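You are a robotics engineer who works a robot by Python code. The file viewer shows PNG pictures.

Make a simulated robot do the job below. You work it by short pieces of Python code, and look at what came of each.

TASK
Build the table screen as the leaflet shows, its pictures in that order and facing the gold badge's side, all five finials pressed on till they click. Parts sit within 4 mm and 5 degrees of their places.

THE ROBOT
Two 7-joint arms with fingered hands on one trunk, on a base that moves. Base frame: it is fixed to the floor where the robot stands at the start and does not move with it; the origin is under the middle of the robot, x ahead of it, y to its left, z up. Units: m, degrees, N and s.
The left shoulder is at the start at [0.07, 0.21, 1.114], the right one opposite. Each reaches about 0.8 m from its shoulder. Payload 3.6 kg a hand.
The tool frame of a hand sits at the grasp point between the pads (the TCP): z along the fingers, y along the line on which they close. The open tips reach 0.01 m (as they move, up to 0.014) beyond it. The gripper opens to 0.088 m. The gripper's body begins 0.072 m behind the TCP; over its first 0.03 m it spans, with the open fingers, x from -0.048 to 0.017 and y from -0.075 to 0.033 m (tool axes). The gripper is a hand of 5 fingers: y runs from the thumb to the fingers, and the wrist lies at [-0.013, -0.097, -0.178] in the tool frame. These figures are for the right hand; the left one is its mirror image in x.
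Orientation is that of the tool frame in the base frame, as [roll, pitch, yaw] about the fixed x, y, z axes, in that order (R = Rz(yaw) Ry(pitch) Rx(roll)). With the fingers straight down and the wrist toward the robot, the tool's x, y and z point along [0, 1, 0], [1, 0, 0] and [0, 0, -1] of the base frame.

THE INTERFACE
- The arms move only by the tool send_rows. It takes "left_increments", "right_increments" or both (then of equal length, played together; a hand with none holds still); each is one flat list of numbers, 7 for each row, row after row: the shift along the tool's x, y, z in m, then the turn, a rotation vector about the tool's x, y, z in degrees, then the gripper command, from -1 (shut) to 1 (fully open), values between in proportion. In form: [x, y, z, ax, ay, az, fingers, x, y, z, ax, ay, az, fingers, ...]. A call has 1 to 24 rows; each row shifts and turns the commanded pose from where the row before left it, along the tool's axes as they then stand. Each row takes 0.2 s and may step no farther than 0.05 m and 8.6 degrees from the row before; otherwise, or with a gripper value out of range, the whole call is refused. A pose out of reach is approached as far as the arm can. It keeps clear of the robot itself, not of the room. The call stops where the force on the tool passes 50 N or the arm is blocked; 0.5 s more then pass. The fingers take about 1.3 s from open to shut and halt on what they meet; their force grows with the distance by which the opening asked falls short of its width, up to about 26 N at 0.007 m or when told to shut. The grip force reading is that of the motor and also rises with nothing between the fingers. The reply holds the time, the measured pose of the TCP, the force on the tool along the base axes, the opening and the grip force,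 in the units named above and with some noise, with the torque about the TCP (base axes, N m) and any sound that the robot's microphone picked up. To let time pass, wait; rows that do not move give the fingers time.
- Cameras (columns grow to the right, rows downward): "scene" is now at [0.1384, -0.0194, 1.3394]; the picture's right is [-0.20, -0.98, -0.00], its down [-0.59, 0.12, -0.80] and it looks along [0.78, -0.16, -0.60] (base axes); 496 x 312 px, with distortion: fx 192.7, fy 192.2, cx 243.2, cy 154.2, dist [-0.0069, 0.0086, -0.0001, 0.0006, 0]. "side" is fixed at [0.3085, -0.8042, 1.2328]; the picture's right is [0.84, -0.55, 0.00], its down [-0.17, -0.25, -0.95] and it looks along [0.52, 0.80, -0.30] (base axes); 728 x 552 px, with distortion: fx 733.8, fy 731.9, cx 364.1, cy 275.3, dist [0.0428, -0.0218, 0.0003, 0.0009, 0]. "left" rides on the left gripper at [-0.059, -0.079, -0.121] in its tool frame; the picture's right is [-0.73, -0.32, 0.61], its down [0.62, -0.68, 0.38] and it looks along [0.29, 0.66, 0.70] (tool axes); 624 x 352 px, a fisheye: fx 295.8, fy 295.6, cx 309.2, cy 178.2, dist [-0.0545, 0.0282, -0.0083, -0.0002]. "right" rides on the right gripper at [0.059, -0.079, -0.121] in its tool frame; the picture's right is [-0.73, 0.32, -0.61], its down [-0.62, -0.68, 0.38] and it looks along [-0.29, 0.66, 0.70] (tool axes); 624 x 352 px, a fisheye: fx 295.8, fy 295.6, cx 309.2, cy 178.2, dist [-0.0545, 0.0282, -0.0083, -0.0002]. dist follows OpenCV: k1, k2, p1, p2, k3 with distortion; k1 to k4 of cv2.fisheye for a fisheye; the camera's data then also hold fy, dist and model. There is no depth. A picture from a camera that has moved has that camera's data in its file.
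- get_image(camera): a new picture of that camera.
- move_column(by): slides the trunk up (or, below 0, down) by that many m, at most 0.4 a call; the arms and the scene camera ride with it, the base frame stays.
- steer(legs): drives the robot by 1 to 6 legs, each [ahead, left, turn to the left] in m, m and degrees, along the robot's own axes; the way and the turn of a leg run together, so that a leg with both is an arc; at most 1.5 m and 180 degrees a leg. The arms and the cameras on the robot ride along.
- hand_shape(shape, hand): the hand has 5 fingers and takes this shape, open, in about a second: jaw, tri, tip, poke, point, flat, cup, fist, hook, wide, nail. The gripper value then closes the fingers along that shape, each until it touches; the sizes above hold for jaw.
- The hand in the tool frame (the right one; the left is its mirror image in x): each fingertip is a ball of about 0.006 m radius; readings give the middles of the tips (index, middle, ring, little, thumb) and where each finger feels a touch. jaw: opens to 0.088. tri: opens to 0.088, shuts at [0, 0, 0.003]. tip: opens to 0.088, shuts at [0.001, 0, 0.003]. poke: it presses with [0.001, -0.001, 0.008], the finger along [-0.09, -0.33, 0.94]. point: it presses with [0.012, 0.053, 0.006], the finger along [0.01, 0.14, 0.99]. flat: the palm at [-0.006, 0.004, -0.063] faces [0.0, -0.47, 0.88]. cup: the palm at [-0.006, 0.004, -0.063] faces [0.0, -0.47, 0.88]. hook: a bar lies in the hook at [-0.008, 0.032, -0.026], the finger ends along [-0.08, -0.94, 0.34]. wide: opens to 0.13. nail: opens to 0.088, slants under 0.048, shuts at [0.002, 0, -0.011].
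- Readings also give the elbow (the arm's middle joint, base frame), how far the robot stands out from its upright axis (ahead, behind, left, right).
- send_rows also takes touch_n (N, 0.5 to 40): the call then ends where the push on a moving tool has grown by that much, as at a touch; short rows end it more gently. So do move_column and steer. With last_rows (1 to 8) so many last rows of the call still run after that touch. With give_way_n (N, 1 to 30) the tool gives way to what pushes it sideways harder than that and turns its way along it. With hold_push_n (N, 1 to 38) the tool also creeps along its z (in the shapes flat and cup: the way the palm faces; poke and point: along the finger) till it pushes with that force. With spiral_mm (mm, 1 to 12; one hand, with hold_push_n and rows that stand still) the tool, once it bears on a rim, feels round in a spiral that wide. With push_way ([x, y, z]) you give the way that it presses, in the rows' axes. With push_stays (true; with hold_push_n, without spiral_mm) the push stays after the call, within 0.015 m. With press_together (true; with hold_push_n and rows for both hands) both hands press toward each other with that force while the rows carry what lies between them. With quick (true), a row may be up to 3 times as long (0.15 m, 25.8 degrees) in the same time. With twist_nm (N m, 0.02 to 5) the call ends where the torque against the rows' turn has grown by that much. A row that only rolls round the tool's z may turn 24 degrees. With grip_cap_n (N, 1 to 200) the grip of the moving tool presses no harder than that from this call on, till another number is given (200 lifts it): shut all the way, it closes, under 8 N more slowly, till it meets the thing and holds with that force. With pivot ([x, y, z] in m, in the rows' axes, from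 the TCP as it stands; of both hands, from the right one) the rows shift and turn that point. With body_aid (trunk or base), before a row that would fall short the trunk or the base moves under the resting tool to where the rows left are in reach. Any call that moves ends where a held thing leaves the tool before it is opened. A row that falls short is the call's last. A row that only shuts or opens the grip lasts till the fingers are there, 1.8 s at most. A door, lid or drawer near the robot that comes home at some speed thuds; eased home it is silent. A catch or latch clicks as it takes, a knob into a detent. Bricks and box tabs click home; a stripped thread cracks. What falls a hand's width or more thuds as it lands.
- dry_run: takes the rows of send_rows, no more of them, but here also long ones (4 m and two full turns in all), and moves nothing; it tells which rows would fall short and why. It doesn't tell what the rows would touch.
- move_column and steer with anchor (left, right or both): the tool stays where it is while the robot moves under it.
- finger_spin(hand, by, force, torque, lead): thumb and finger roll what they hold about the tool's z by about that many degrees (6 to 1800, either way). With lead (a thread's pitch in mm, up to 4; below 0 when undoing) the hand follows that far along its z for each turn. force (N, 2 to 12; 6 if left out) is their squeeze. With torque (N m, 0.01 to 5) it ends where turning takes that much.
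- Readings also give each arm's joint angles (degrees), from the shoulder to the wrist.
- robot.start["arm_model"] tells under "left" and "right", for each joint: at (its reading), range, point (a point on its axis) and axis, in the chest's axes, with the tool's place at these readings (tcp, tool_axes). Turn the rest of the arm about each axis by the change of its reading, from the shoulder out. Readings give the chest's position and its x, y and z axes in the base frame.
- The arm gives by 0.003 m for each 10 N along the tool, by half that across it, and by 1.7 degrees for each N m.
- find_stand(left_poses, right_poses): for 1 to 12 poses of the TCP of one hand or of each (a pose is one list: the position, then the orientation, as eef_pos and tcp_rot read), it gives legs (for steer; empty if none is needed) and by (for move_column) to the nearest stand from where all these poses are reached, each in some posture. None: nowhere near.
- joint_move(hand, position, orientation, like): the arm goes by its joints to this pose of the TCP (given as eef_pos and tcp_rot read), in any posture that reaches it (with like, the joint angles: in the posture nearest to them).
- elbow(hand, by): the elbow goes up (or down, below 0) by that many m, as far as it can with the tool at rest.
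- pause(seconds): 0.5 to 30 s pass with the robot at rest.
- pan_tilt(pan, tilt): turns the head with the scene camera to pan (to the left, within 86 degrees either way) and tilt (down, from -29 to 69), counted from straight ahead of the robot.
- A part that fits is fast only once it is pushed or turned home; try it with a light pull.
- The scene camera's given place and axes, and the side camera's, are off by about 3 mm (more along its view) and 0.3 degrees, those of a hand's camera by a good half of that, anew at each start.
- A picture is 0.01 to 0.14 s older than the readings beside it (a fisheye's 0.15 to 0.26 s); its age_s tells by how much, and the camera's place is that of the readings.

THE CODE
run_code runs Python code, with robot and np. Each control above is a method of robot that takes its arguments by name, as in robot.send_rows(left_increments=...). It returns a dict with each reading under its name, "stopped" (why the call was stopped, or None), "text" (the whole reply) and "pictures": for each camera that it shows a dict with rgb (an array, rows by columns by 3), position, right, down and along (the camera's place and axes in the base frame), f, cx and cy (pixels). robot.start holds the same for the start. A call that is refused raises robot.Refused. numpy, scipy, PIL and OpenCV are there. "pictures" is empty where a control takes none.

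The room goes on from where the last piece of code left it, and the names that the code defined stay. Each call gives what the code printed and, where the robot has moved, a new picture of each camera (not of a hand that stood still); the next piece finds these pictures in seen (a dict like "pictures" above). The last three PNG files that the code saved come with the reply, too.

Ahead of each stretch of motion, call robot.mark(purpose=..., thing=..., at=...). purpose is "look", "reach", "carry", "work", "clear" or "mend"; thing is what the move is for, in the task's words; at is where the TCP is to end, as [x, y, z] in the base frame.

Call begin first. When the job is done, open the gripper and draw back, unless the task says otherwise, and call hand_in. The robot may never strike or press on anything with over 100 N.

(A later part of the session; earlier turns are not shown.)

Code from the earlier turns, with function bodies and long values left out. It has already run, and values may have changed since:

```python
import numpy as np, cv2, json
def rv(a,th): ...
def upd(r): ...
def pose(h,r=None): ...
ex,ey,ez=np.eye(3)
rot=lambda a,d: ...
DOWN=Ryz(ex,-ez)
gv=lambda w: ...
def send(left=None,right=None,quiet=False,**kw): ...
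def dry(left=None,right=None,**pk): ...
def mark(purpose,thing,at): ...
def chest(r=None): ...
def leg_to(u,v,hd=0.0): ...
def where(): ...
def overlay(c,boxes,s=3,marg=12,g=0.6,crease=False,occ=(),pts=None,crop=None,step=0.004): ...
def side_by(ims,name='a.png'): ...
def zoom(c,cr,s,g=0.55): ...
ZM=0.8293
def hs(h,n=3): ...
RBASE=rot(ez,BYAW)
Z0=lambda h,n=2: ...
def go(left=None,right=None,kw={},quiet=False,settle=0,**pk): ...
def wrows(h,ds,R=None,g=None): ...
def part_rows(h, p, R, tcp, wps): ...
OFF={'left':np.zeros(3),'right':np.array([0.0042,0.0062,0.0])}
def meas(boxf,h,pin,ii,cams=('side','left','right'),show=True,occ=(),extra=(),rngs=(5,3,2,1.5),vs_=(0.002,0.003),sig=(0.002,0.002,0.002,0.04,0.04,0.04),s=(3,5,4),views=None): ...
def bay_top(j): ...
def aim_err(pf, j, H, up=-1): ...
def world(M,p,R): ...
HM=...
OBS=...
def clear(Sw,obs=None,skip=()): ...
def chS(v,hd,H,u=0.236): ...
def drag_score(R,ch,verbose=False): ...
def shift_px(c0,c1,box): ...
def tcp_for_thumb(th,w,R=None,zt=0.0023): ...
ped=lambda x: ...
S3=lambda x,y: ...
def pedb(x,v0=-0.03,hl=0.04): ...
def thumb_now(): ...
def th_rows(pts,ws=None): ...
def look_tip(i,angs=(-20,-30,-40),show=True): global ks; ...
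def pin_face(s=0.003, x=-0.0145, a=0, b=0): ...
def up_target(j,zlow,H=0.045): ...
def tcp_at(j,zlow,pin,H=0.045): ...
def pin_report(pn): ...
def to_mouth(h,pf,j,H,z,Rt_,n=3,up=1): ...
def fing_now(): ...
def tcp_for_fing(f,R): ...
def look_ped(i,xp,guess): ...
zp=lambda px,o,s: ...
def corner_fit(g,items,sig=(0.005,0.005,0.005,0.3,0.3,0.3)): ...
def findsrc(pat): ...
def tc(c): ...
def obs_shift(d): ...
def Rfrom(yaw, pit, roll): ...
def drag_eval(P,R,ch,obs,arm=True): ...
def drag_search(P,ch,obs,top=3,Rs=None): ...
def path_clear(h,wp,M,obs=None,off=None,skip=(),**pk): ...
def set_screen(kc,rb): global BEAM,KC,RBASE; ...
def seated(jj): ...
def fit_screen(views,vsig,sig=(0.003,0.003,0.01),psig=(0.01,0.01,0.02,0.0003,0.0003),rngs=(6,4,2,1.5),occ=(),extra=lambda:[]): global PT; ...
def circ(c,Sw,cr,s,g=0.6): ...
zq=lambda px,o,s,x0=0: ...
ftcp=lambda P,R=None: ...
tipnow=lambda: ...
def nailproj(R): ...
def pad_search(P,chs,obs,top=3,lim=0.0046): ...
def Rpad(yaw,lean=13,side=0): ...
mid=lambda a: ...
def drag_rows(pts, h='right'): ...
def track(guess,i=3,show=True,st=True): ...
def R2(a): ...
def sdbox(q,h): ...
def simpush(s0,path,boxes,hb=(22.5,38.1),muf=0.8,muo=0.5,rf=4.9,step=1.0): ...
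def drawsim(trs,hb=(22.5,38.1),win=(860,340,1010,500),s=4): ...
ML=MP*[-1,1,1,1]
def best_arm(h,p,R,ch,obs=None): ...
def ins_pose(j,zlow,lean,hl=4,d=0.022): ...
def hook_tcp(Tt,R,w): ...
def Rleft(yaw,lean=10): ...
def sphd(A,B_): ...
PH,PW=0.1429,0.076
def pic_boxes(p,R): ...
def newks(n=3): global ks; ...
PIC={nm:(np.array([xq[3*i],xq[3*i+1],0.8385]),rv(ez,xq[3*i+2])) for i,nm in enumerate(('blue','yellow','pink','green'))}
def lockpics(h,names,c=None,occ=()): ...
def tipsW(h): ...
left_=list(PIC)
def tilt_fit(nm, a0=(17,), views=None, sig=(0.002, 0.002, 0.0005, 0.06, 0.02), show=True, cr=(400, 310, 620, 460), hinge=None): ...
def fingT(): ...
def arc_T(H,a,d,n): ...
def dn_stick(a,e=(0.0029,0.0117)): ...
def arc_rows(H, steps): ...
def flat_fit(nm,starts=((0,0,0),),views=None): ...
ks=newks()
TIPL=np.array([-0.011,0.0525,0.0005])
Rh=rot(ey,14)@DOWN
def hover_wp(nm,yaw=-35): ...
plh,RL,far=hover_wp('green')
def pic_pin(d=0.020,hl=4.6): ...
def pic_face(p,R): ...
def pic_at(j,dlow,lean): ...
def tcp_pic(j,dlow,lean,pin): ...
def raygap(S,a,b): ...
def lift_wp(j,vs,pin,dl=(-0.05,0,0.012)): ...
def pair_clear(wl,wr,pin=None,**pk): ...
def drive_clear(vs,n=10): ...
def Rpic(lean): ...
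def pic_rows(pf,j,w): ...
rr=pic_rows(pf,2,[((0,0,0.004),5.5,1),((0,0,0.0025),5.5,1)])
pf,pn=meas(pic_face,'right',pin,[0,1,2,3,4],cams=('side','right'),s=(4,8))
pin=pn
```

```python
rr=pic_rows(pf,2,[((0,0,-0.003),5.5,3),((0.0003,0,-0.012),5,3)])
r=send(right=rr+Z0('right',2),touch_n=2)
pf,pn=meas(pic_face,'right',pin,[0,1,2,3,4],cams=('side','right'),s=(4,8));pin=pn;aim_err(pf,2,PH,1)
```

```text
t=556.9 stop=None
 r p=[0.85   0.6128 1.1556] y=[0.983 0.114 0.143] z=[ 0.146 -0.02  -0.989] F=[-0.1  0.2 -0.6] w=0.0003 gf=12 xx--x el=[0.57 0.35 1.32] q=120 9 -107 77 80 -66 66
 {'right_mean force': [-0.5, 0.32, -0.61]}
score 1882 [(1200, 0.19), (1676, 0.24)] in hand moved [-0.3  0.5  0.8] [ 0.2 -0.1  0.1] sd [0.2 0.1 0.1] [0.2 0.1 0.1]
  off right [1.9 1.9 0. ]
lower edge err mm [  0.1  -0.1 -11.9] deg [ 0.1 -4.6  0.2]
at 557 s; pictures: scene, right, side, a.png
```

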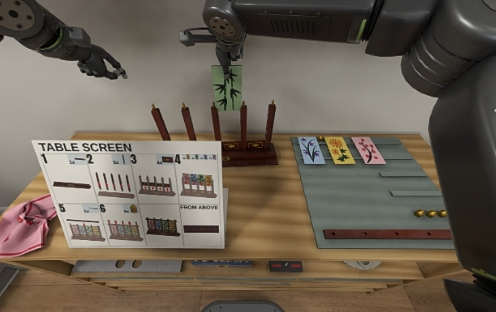

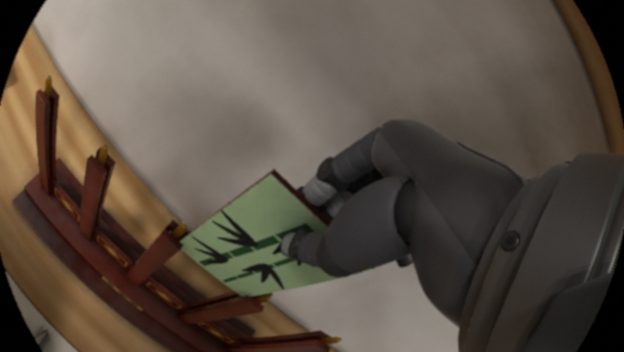

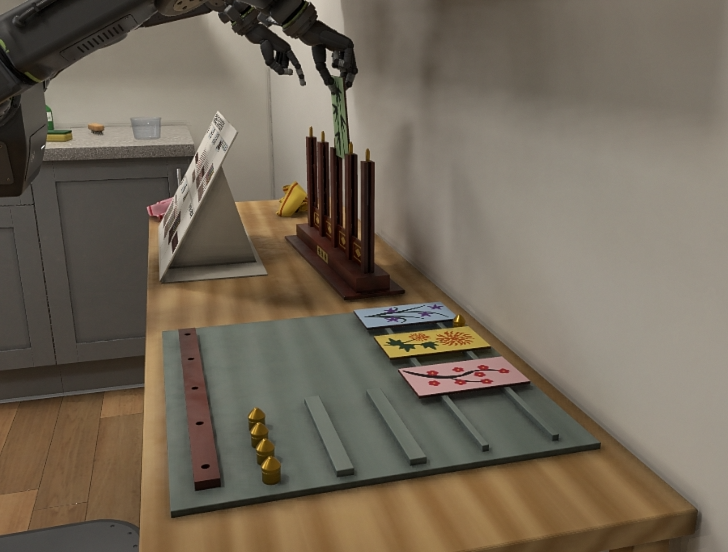

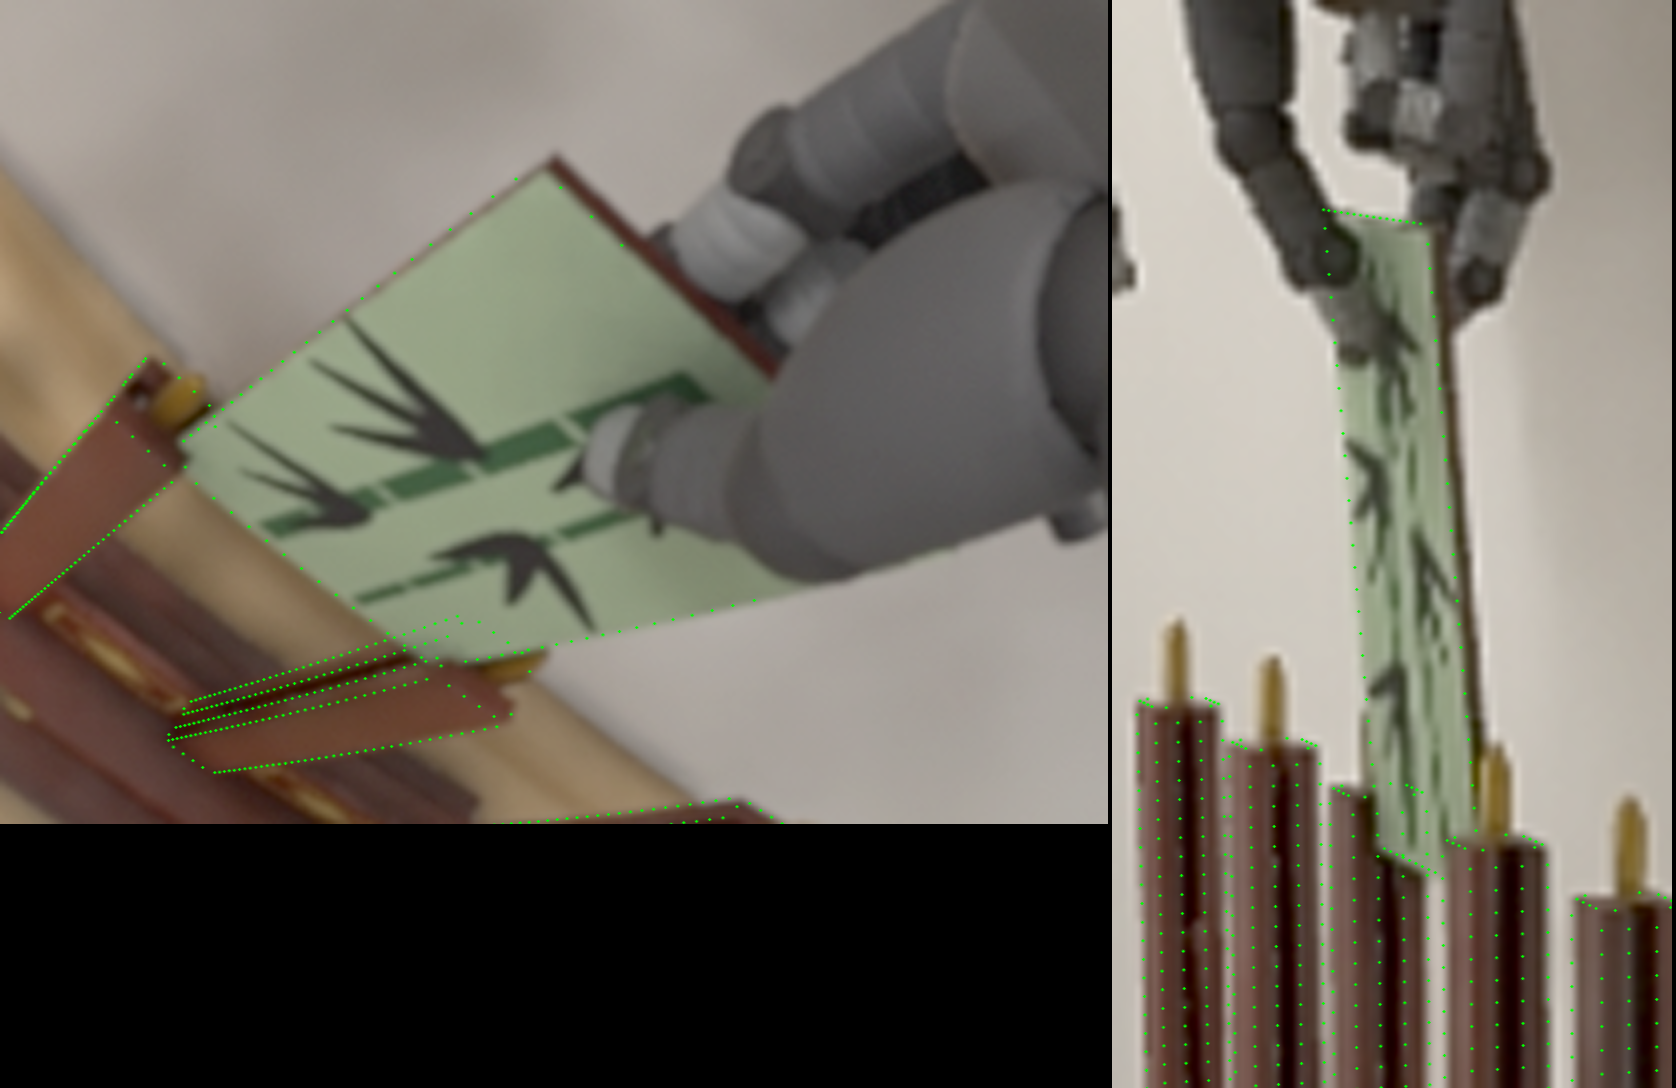

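```python
for dpt in (0.125,0.13,0.135):
    p,R=tcp_pic(2,(0,0,-dpt),0,pin);print(dpt,clear(world(HM['tri'],p,R)))
rr=pic_rows(pf,2,[((0.0005,0,-0.025),3.2,2),((0.0006,0,-0.045),1.8,2),((0.0005,0,-0.08),0.6,2),((0.0003,0,-0.115),0.2,2),((0.0003,0,-0.128),0,2)])
r=send(right=rr+Z0('right',2))
pf,pn=meas(pic_face,'right',pin,[0,1,2,3,4],cams=('side','right'),s=(4,8));pin=pn;aim_err(pf,2,PH,1)
```

```text
0.125 (np.float64(0.00846389746166041), 'pin3', np.int64(64))
0.13 (np.float64(0.0037653850102331047), 'pin3', np.int64(64))
0.135 (np.float64(-0.00046892779611558237), 'pin3', np.int64(64))
t=559.4 stop=None
 r p=[0.8607 0.6132 1.0393] y=[0.991 0.112 0.068] z=[ 0.072 -0.029 -0.997] F=[-0.5  0.7  0.1] w=0.0002 gf=12 xx--x el=[0.6  0.35 1.27] q=110 7 -112 77 73 -60 72
 {'right_mean force': [0.23, 0.32, -0.32]}
score 1737 [(1151, 0.2), (1556, 0.25)] in hand moved [-1.9 -0.4 -0.3] [ 0.2 -0.6 -0.2] sd [0.4 0.4 0.3] [0.3 0.1 0.4]
  off right [1.5 2.3 2.1]
lower edge err mm [   0.4   -2.9 -126.2] deg [-0.7 -0.   0. ]
at 559 s; pictures: scene, right, side, a.png
```

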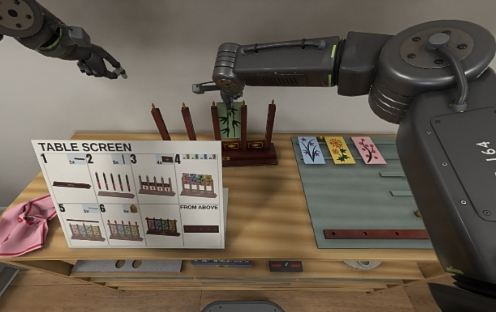

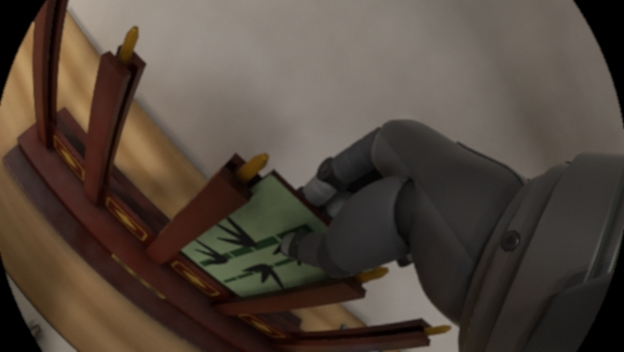

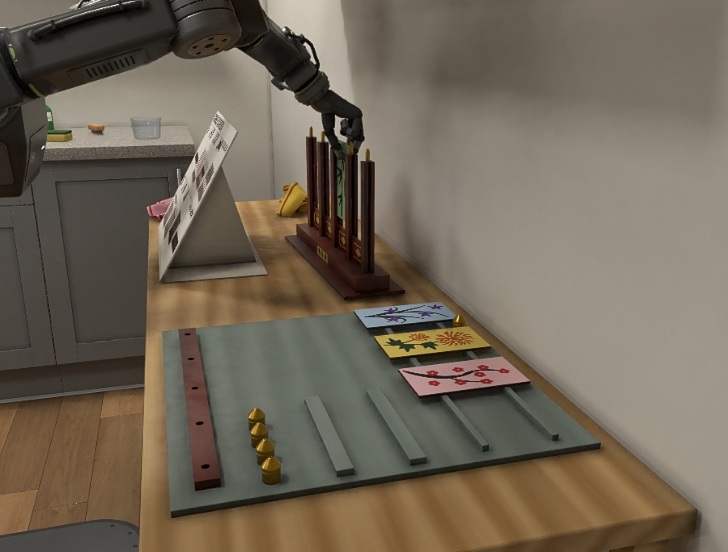

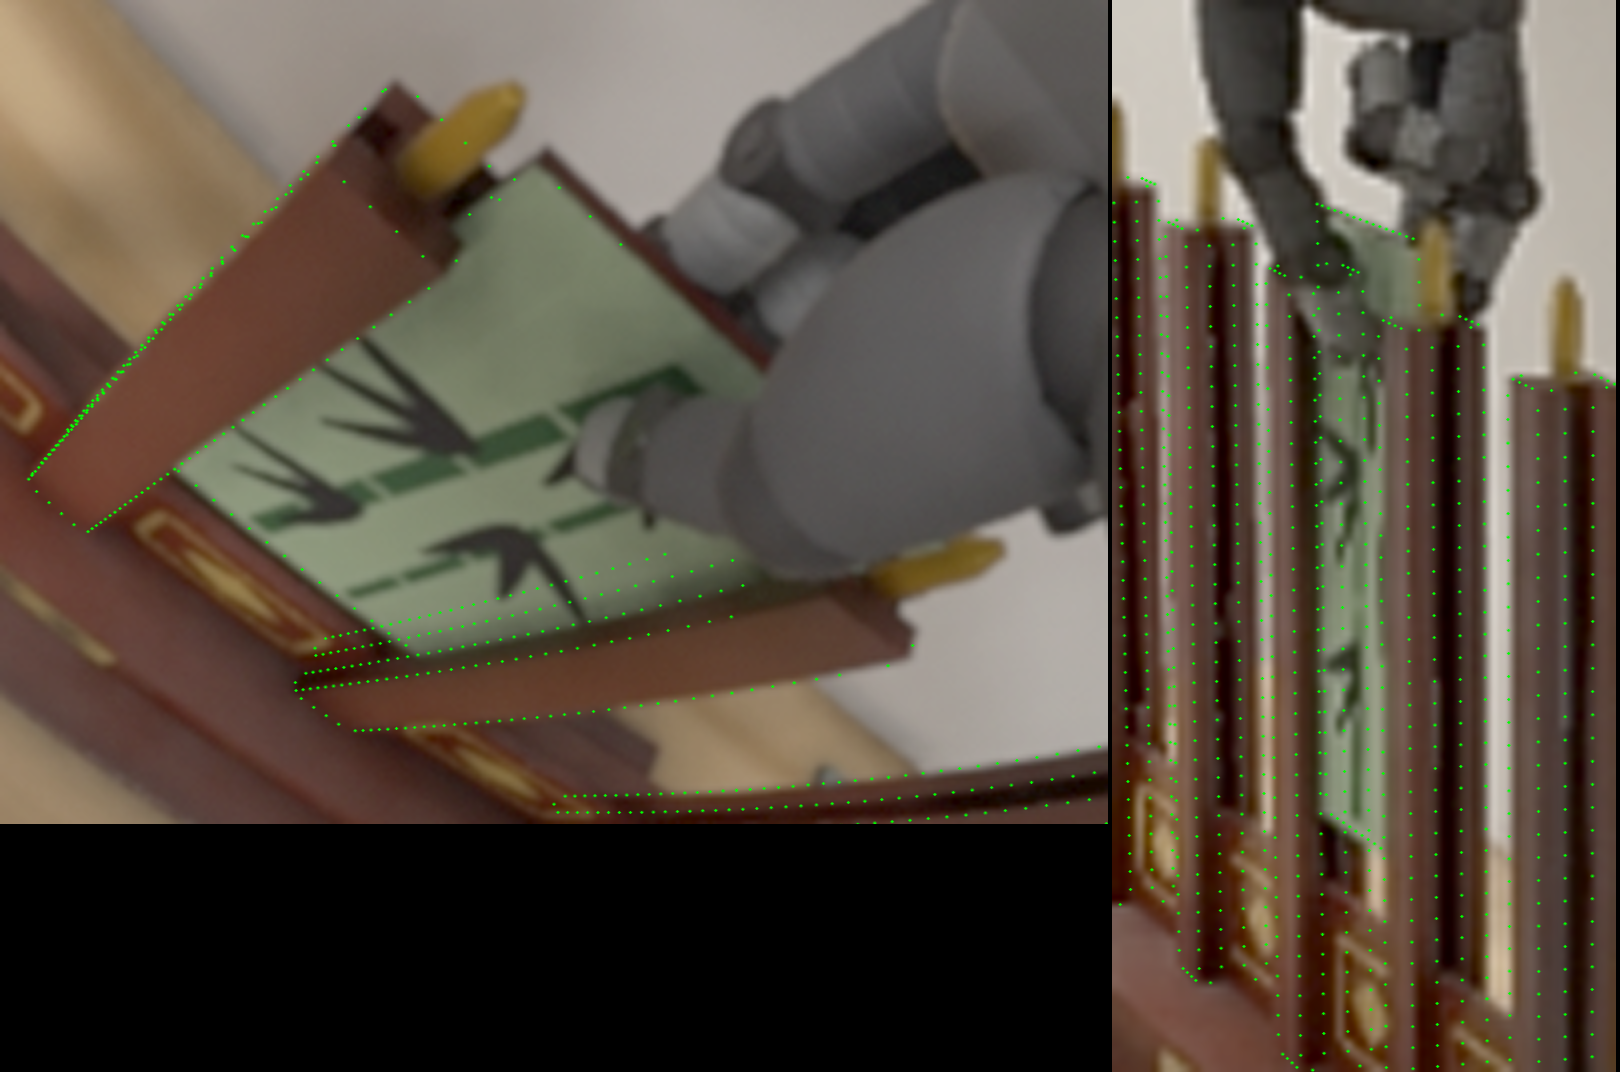

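```python
r=send(right=wrows('right',[[0,0.0005,-0.006]]),quiet=True)
mark('clear','green picture',[0.82,0.56,1.13])
p0,R0=pose('right')
r=send(right=[[0,0,0,0,0,0,gv(0.014)]],quiet=True)
up=[(p0+[0,0,0.02],R0,gv(0.02),0.5),(p0+[-0.002,0,0.065],R0,gv(0.03),0.7),(np.array([0.85,0.55,1.125]),rot(ey,3)@DOWN,gv(0.05))]
r=go(right=up,settle=1);print(r['text'][-200:])
side_by([zoom(newks(),(290,110,400,310),5,0.7),zoom(hs('right'),(0,0,400,352),2.5,0.6)],'a.png')
ob={k:o for k,o in OBS.items() if k not in('pics','mat','table','railA','railB')}
for nm in ('yellow','blue','pink'):
    pc_=PIC[nm][0];H=np.array([pc_[0]-PH/2+0.002,pc_[1],ZM])
    for vs in np.round(pc_[1]+np.array([0,0.05,0.1,0.15,0.2]),2):
        ch=chS(vs,0,1.176,0.236);E=H+rv(ey,-np.radians(18.8))@[PH,0,0]
        o=[best_arm('right',hook_tcp(E+[0.012,0,0.004],Rh,0.05),Rh,ch,ob),best_arm('right',H+[0.01,0,0.122],DOWN,ch,ob)]
        for yw in (-10,-22,-35):
            R=Rleft(yw,5);pl=H+[-0.0075,0.004,0.0057]-R@TIPL;c_=clear(world(ML,pl,R),ob)
            o.append('yw%d '%yw+best_arm('left',pl,R,ch,ob)+' h%.0f%s'%(c_[0]*1000,c_[1]))
        print(nm,vs,o)
```

```text
t=563.6 stop=None
 r p=[0.8502 0.5489 1.1224] y=[ 0.999  0.002 -0.054] z=[-0.054  0.003 -0.999] F=[-0.1 -0.4  0.1] w=0.0511 gf=0  el=[0.58 0.31 1.3 ] q=117 16 -107 76 88 -70 62
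677, 0.267, 0.542, 0.339]
chest position: [0.3976, 0.4773, 1.1756]
chest axes: [[0.9542, -0.299, -0.0031], [0.299, 0.9542, -0.0011], [0.0033, 0.0001, 1.0]]
head pan, tilt: [-0.1, 48.0]
stops so far: 1
yellow 0.2 ['FAR', 'L0.46 m23 sw120 157shelf', 'yw-10 L0.41 m21 sw115 109leaflet h137fin5', 'yw-22 L0.41 m31 sw105 73leaflet h133fin5', 'yw-35 L0.42 m40 sw95 59leaflet h121fin5']
yellow 0.25 ['L0.60 m22 sw100 89wall', 'L0.44 m24 sw120 163shelf', 'yw-10 L0.43 m22 sw115 101leaflet h137fin5', 'yw-22 L0.43 m29 sw105 59leaflet h133fin5', 'yw-35 L0.44 m37 sw100 44leaflet h121fin5']
yellow 0.3 ['L0.58 m27 sw115 89wall', 'L0.43 m25 sw115 183shelf', 'yw-10 L0.46 m21 sw115 97leaflet h137fin5', 'yw-22 L0.45 m28 sw110 62leaflet h133fin5', 'yw-35 L0.46 m37 sw100 31leaflet h121fin5']
yellow 0.35 ['L0.58 m29 sw115 89wall', 'L0.42 m25 sw110 194brk', 'yw-10 L0.49 m18 sw110 82leaflet h137fin5', 'yw-22 L0.48 m25 sw105 49leaflet h133fin5', 'yw-35 L0.48 m32 sw90 14leaflet h121fin5']
yellow 0.4 ['L0.58 m30 sw115 89wall', 'L0.42 m27 sw110 197brk', 'yw-10 L0.52 m13 sw90 58leaflet h137fin5', 'yw-22 L0.51 m19 sw85 28leaflet h133fin5', 'yw-35 L0.51 m25 sw75 5strut h121fin5']
blue 0.31 ['FAR', 'L0.46 m23 sw120 157shelf', 'yw-10 L0.41 m22 sw110 38leaflet h90plate', 'yw-22 L0.41 m31 sw105 38leaflet h82plate', 'yw-35 L0.42 m40 sw95 21leaflet h72plate']
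blue 0.36 ['L0.60 m21 sw100 89wall', 'L0.44 m24 sw120 163shelf', 'yw-10 L0.43 m22 sw115 40leaflet h90plate', 'yw-22 L0.43 m29 sw105 26leaflet h82plate', 'yw-35 L0.44 m37 sw100 11leaflet h72plate']
blue 0.41 ['L0.59 m27 sw115 89wall', 'L0.43 m25 sw115 183shelf', 'yw-10 L0.46 m21 sw115 35leaflet h90plate', 'yw-22 L0.45 m28 sw110 25leaflet h82plate', 'yw-35 L0.46 m37 sw100 2leaflet h72plate']
blue 0.46 ['L0.58 m29 sw115 89wall', 'L0.42 m25 sw110 202brk', 'yw-10 L0.49 m18 sw110 25leaflet h90plate', 'yw-22 L0.48 m25 sw105 15leaflet h82plate', 'yw-35 L0.48 m32 sw90 -10leaflet h72plate']
blue 0.51 ['L0.58 m30 sw115 89wall', 'L0.42 m27 sw110 204post4', 'yw-10 L0.52 m13 sw90 12leaflet h90plate', 'yw-22 L0.51 m19 sw85 3leaflet h82plate', 'yw-35 L0.51 m25 sw75 -15leaflet h72plate']
pink 0.09 ['FAR', 'L0.46 m23 sw120 167shelf', 'yw-10 L0.41 m21 sw115 205leaflet h176fin5', 'yw-22 L0.41 m31 sw105 162leaflet h165fin5', 'yw-35 L0.42 m39 sw95 138leaflet h154fin5']
pink 0.14 ['L0.59 m22 sw105 90wall', 'L0.44 m24 sw120 170shelf', 'yw-10 L0.43 m22 sw115 199leaflet h176fin5', 'yw-22 L0.43 m28 sw105 152leaflet h165fin5', 'yw-35 L0.44 m37 sw100 127leaflet h154fin5']
pink 0.19 ['L0.58 m27 sw115 90wall', 'L0.43 m25 sw115 189shelf', 'yw-10 L0.46 m21 sw115 195leaflet h176fin5', 'yw-22 L0.45 m28 sw110 156leaflet h165fin5', 'yw-35 L0.46 m37 sw100 118leaflet h154fin5']
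pink 0.24 ['L0.58 m29 sw115 90wall', 'L0.42 m25 sw110 201brk', 'yw-10 L0.49 m18 sw110 181leaflet h176fin5', 'yw-22 L0.48 m25 sw105 144leaflet h165fin5', 'yw-35 L0.48 m32 sw90 102leaflet h154fin5']
pink 0.29 ['L0.58 m30 sw115 90wall', 'L0.42 m27 sw110 202brk', 'yw-10 L0.52 m13 sw90 157leaflet h176fin5', 'yw-22 L0.51 m19 sw85 123leaflet h165fin5', 'yw-35 L0.51 m24 sw75 95strut h154fin5']
at 564 s; pictures: scene, right, side, a.png
```

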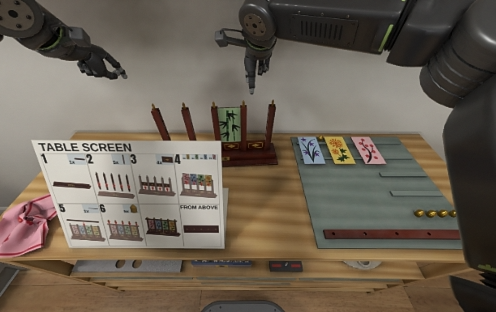

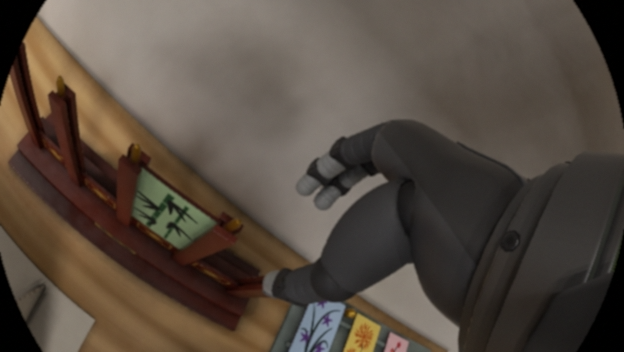

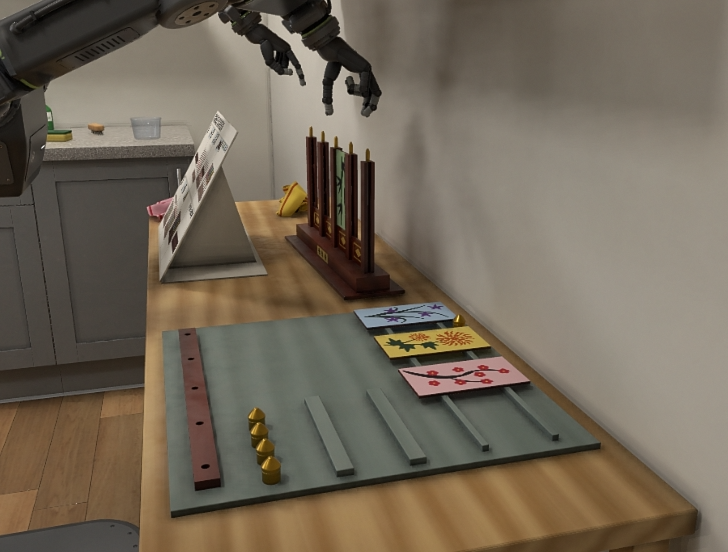

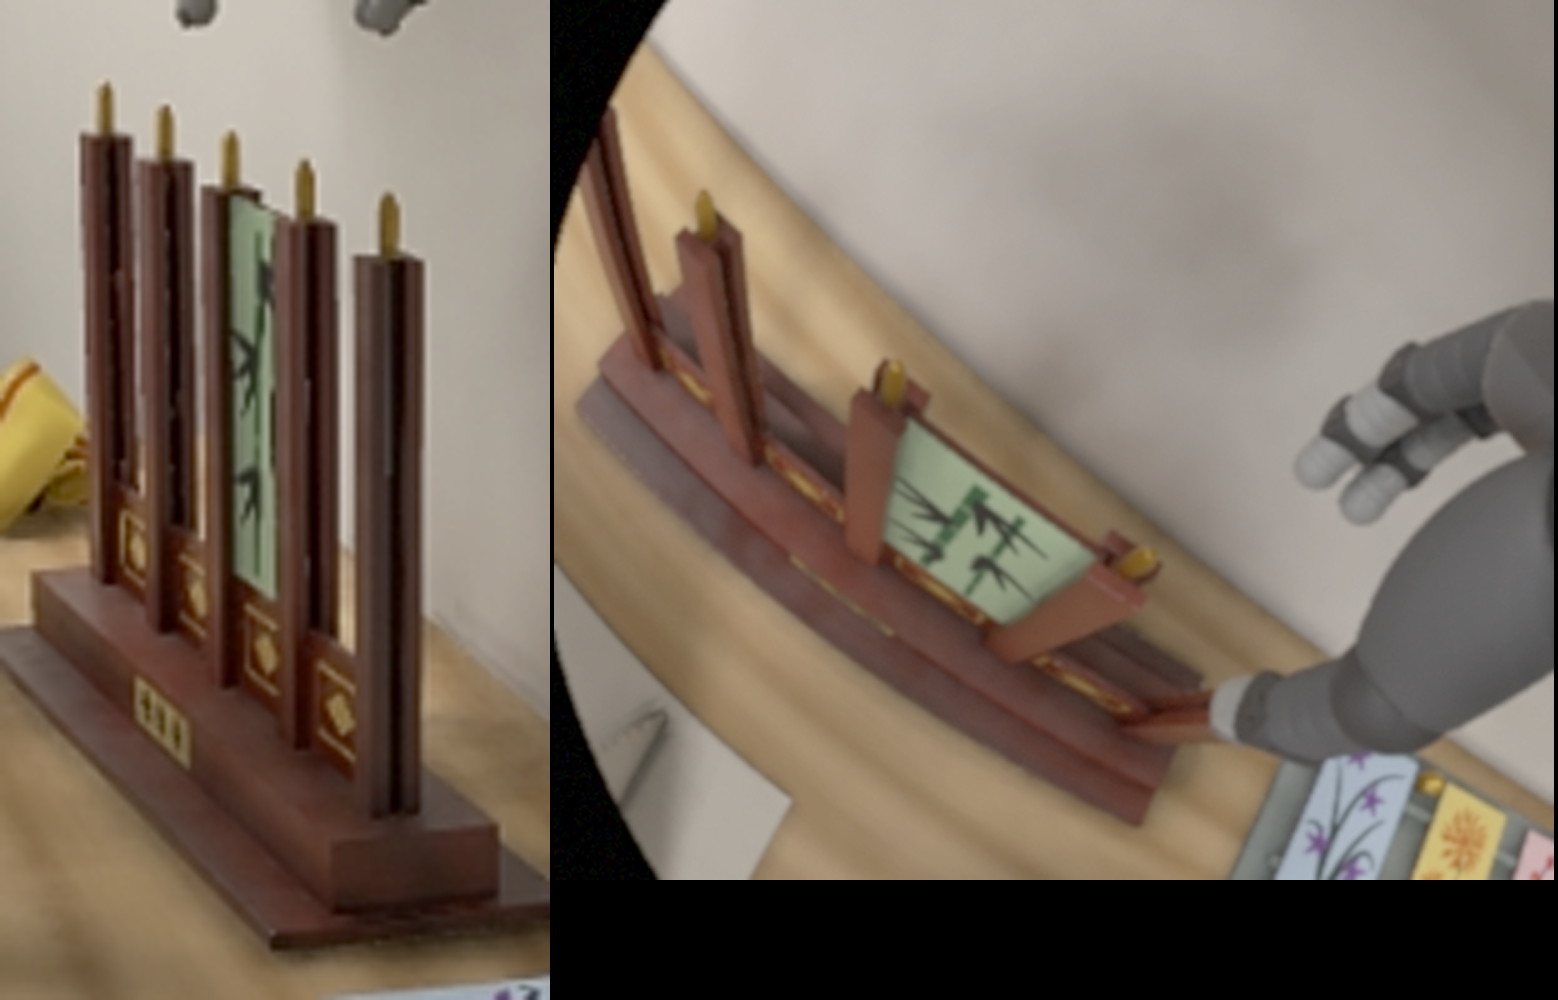

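```python
drive_clear(0.32,20)
nm='yellow';mark('reach','yellow picture',(0.93,PIC[nm][0][1],0.87))
r=upd(robot.steer(legs=[leg_to(0.238,0.32,0)]));where()
def approach_wp(nm,yaw,lean):
    global Rh,RL
    Rh=rot(ey,lean)@DOWN;plh,RL,far=hover_wp(nm,yaw);prh=hook_tcp((far[0]+0.008,far[1],0.897),Rh,0.05);vb=chest()[0][1];p0=pose('left')[0]
    wl=[(np.array([0.745,min(0.6*plh[1]+0.4*p0[1],0.40),1.10]),Rleft(yaw/2,2)),(plh+[-0.008,0.025,0.07],RL),(plh+[0.001,0,0.003],RL,None,0.5)]
    pr0=pose('right')[0]
    wr=[(np.array([0.885,0.75*prh[1]+0.25*pr0[1],1.03]),rot(ey,lean*0.7)@DOWN,gv(0.05)),(prh+[-0.003,0,0.04],Rh,gv(0.05)),(prh,Rh,gv(0.05),0.5)]
    return wl,wr
wl,wr=approach_wp(nm,-18,10)
pair_clear(wl,wr);path_clear('right',wr,HM['tri'],off=np.zeros(3),skip=('pics',));dry(left=wl,right=wr)
cr_=hs('right');cl_=hs('left');OFF['right']=np.zeros(3);OFF['left']=np.zeros(3);kr=lockpics('right',left_)
side_by([overlay(kr,[pic_boxes(*PIC[n])[0] for n in left_],s=3,marg=20),overlay(newks(),[pic_boxes(*PIC[n])[0] for n in left_],s=4,marg=20)],'a.png')
```

```text
drive (np.float64(0.03557644255716769), 'shelf')
robot [0.2374 0.3237] hd 0.1 chest [0.2438 0.3228 1.1747] [0.677, 0.267, 0.541, 0.34]
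15 194/53shelf 185/57shelf 163/69shelf 151/83shelf 137/83pin4 108/98pin4 83/119pin4 71/121pin4 67/126post4 71/144post4 81/133leaflet 88/106railA 93/82railA 98/61railA 101/42mat 102/36mat
8 rows 34shelf/m22 43shelf/m23 76shelf/m23 75wall/m24 58wall/m26 39wall/m26 28wall/m28 27wall/m30 26wall/m30
15 rows: every row is in reach
left fingertips at the last pose, as now bent (base frame): [[0.838, -0.048, 0.858], [0.798, 0.005, 0.9], [0.804, 0.017, 0.904], [0.809, 0.025, 0.908], [0.812, -0.034, 0.878]]
right fingertips at the last pose, as now bent (base frame): [[0.977, -0.088, 0.896], [0.973, -0.101, 0.897], [0.942, -0.106, 0.952], [0.939, -0.115, 0.958], [0.917, -0.076, 0.908]]
right [(485, 0.1)] OFF [-1.4  4.3 -0.2] rot [ 0.01  0.11 -0.16]
at 566 s; pictures: scene, right, left, side, a.png
```

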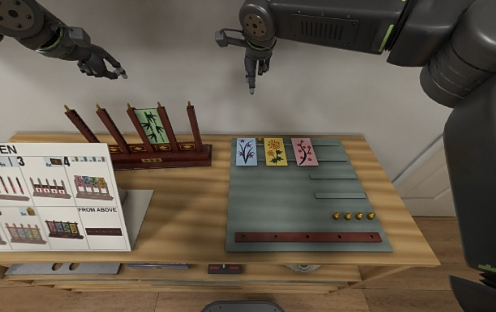

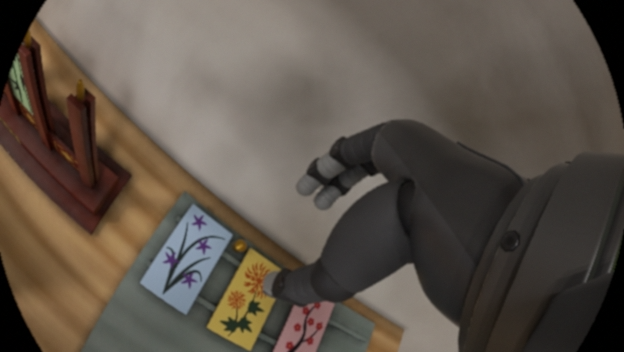

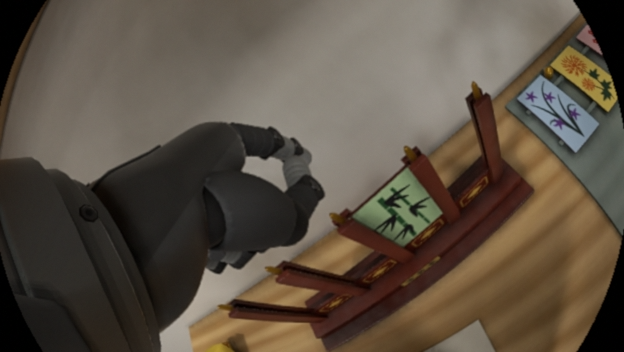

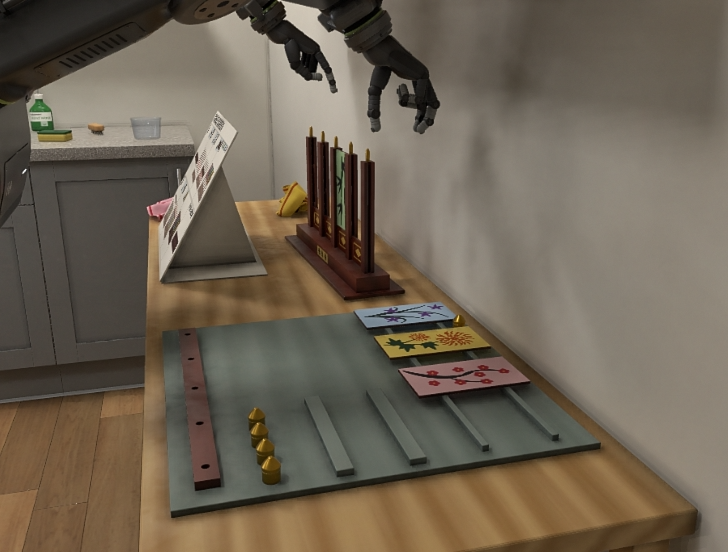

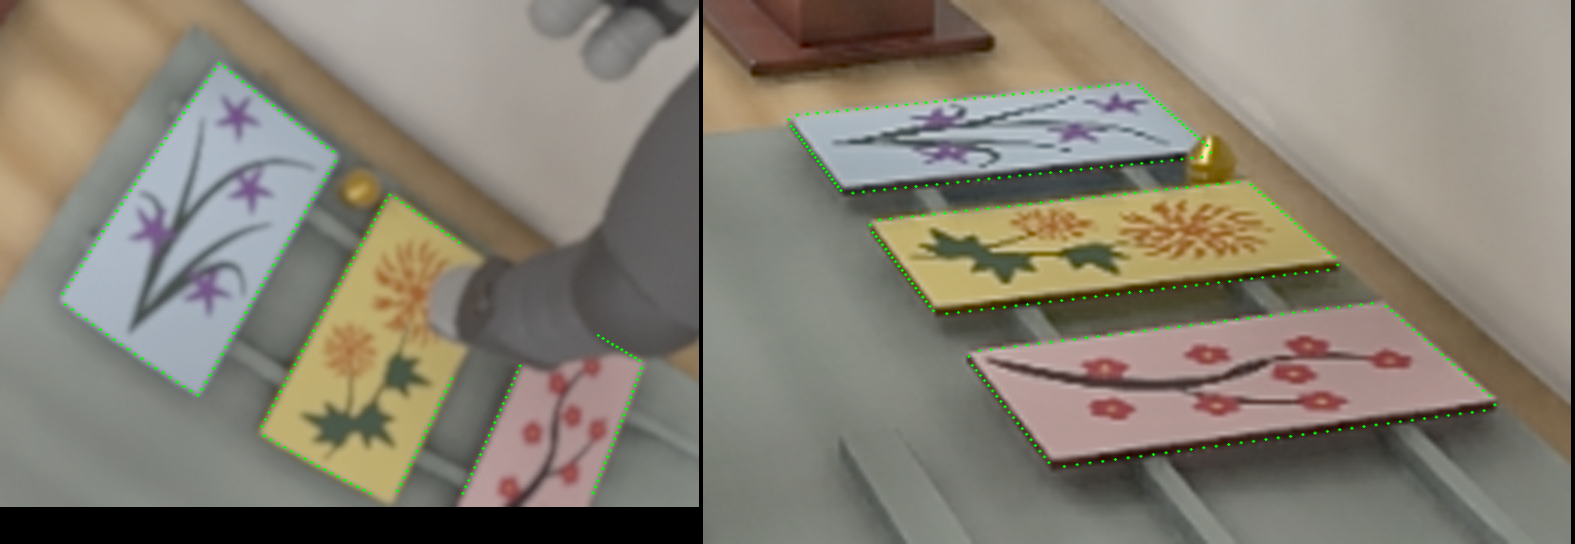

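```python
r=go(left=wl,right=wr,settle=2)
OFF['right']=np.zeros(3);OFF['left']=np.array([-0.003,0,0])
def hover_check(cr):
    kr=lockpics('right',left_);kl=lockpics('left',left_);newks();OFF['left']=OFF['left']+[0.0026,0,0.0008]
    print(tipsW('left')[0],fingT())
    b=[pic_boxes(*PIC[n])[0] for n in left_];S_=np.c_[np.r_[tipsW('left')[:1],tipsW('right')[[0,1,4]]],[0.0055]*4]
    side_by([overlay(kl,b,s=1.5,crop=(200,0,624,352)),overlay(kr,b,s=1.5,crop=(0,0,424,352))],'b.png');side_by([circ(ks,S_,cr,7)],'a.png')
hover_check((350,270,520,380))
```

```text
t=570.1 stop=None
 l p=[0.7671 0.2326 0.8535] y=[ 0.949 -0.304  0.089] z=[ 0.083 -0.032 -0.996] F=[ 0.2 -0.8 -1.1] w=0.0001 gf=0  el=[0.62 0.54 1.16] q=88 6 -116 91 38 -57 94
 r p=[0.9276 0.2019 0.9058] y=[ 0.985 -0.002 -0.175] z=[-0.175 -0.001 -0.985] F=[-0.  -0.3  0.2] w=0.0512 gf=0  el=[0.61 0.05 1.17] q=92 17 -112 54 85 -52 44
 {'left_mean force': [-0.08, 0.06, -0.02], 'right_mean force': [0.18, -0.03, 0.06]}
right [(395, 0.1)] OFF [ 0.4  0.2 -1. ] rot [ 0.01 -0.1   0.11]
left [(389, 0.17)] OFF [-3.4 -0.3 -1.4] rot [ 0.19 -0.56  0.13]
[0.8126 0.2045 0.8579] [0.9577 0.2025 0.8964]
at 570 s; pictures: scene, right, left, side, b.png, a.png
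```

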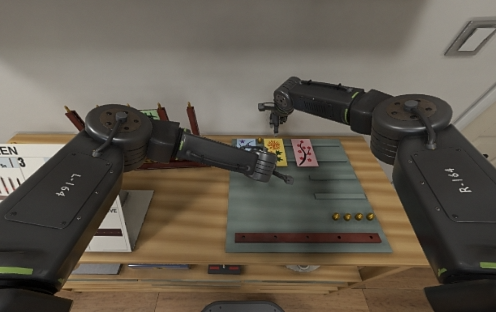

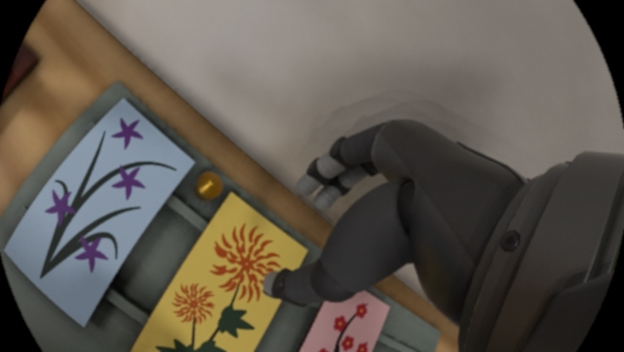

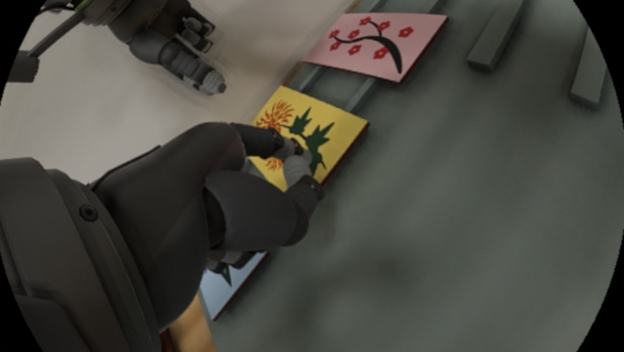

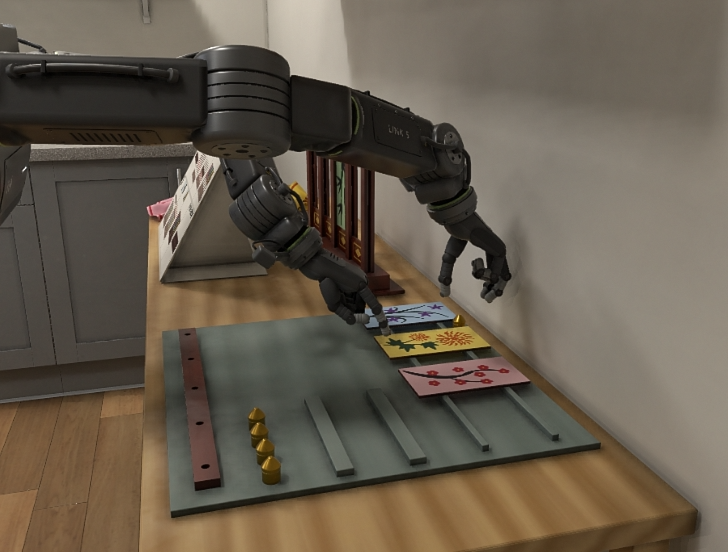

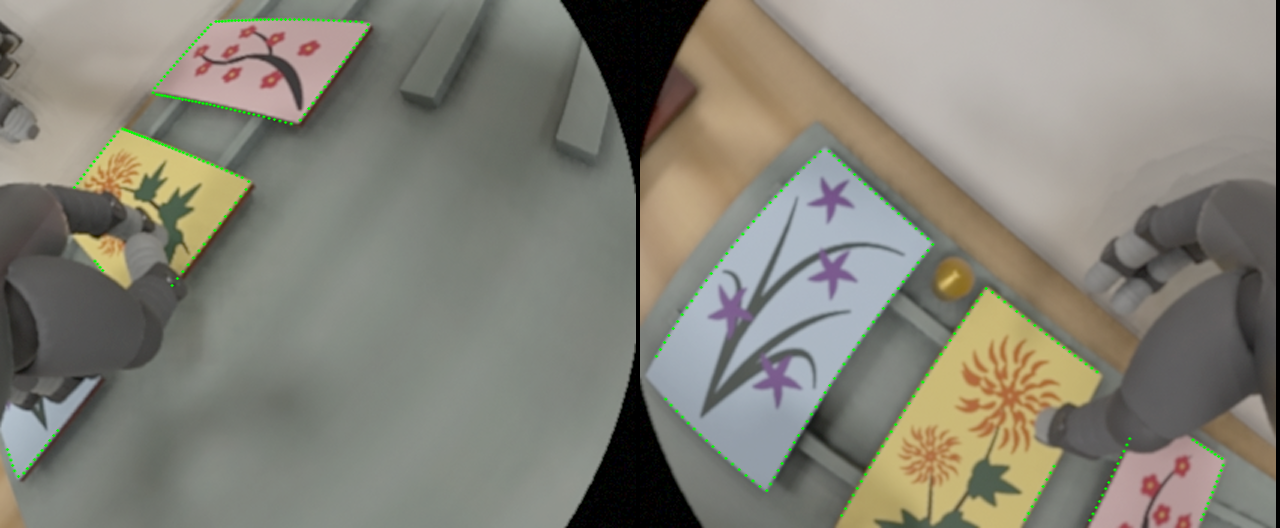

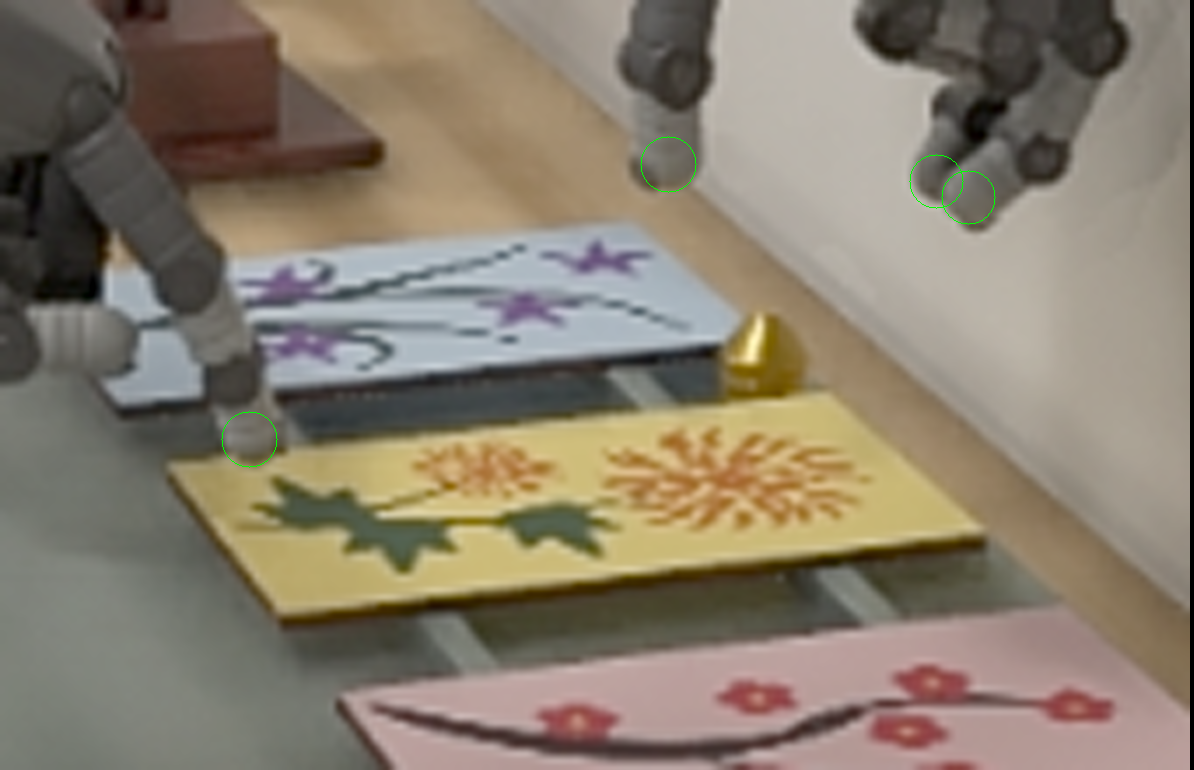

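```python
def press(nm,cr,dz=0.0):
    pc_=PIC[nm][0];H=np.array([pc_[0]-PH/2+0.0013,pc_[1],ZM]);E=H+rv(ey,-np.radians(18.8))@[PH,0,0]
    dl=H+[0.0027,0.004,0.0092+dz]-tipsW('left')[0];dl[1]=np.clip(dl[1],-0.003,0.003);d_=E+[0.012,0,0.004]-fingT()
    ll=wrows('left',[dl*[a,a,k] for a,k in zip((0.4,0.3,0.1,0.1,0.1,0),(0.35,0.25,0.16,0.11,0.08,0.05))]);rr=wrows('right',[d_*k for k in (0.1,0.15,0.2,0.22,0.2,0.13)])
    mark('work',nm+' picture',pose('right')[0]+d_)
    r=send(left=ll+Z0('left',2),right=rr+Z0('right',2));print(tipsW('left')[0],fingT())
    o=OFF['right'].copy();out=tilt_fit(nm,(18.8,15),sig=(0.0015,0.0005,0.0003,0.06,0.01),cr=cr)
    return out
Hg,al,pp,Rp,E=press('yellow',(350,270,520,380))
```

```text
t=572.0 stop=None
 l p=[0.7642 0.2333 0.8342] y=[ 0.948 -0.306  0.091] z=[ 0.085 -0.031 -0.996] F=[-0.4  0.5  1.7] w=0.0806 gf=0 x---- el=[0.62 0.54 1.14] q=85 5 -117 90 36 -56 95
 r p=[0.9261 0.1983 0.8875] y=[ 0.985 -0.002 -0.175] z=[-0.175  0.    -0.985] F=[-0.4  0.1  0. ] w=0.0512 gf=0  el=[0.61 0.05 1.16] q=90 17 -112 54 84 -51 45
 {'left_mean force': [-0.11, -0.16, 1.2], 'right_mean force': [-0.11, -0.28, -0.23]}
[0.8095 0.2051 0.8392] [0.9562 0.1989 0.8781]
score 181 [(144, 0.12), (80, 0.04)] hinge [0.8076 0.2    0.829 ] alpha 18.3 yaw -0.2 edge [0.9433 0.1996 0.874 ] OFF [-0.6  1.7  1.8]
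  tips in picture frame from top edge [[13.0, 7.6, 2.4], [13.9, -5.8, 3.1], [-40.9, 0.4, 32.4]]
at 572 s; pictures: scene, right, left, side, a.png
```

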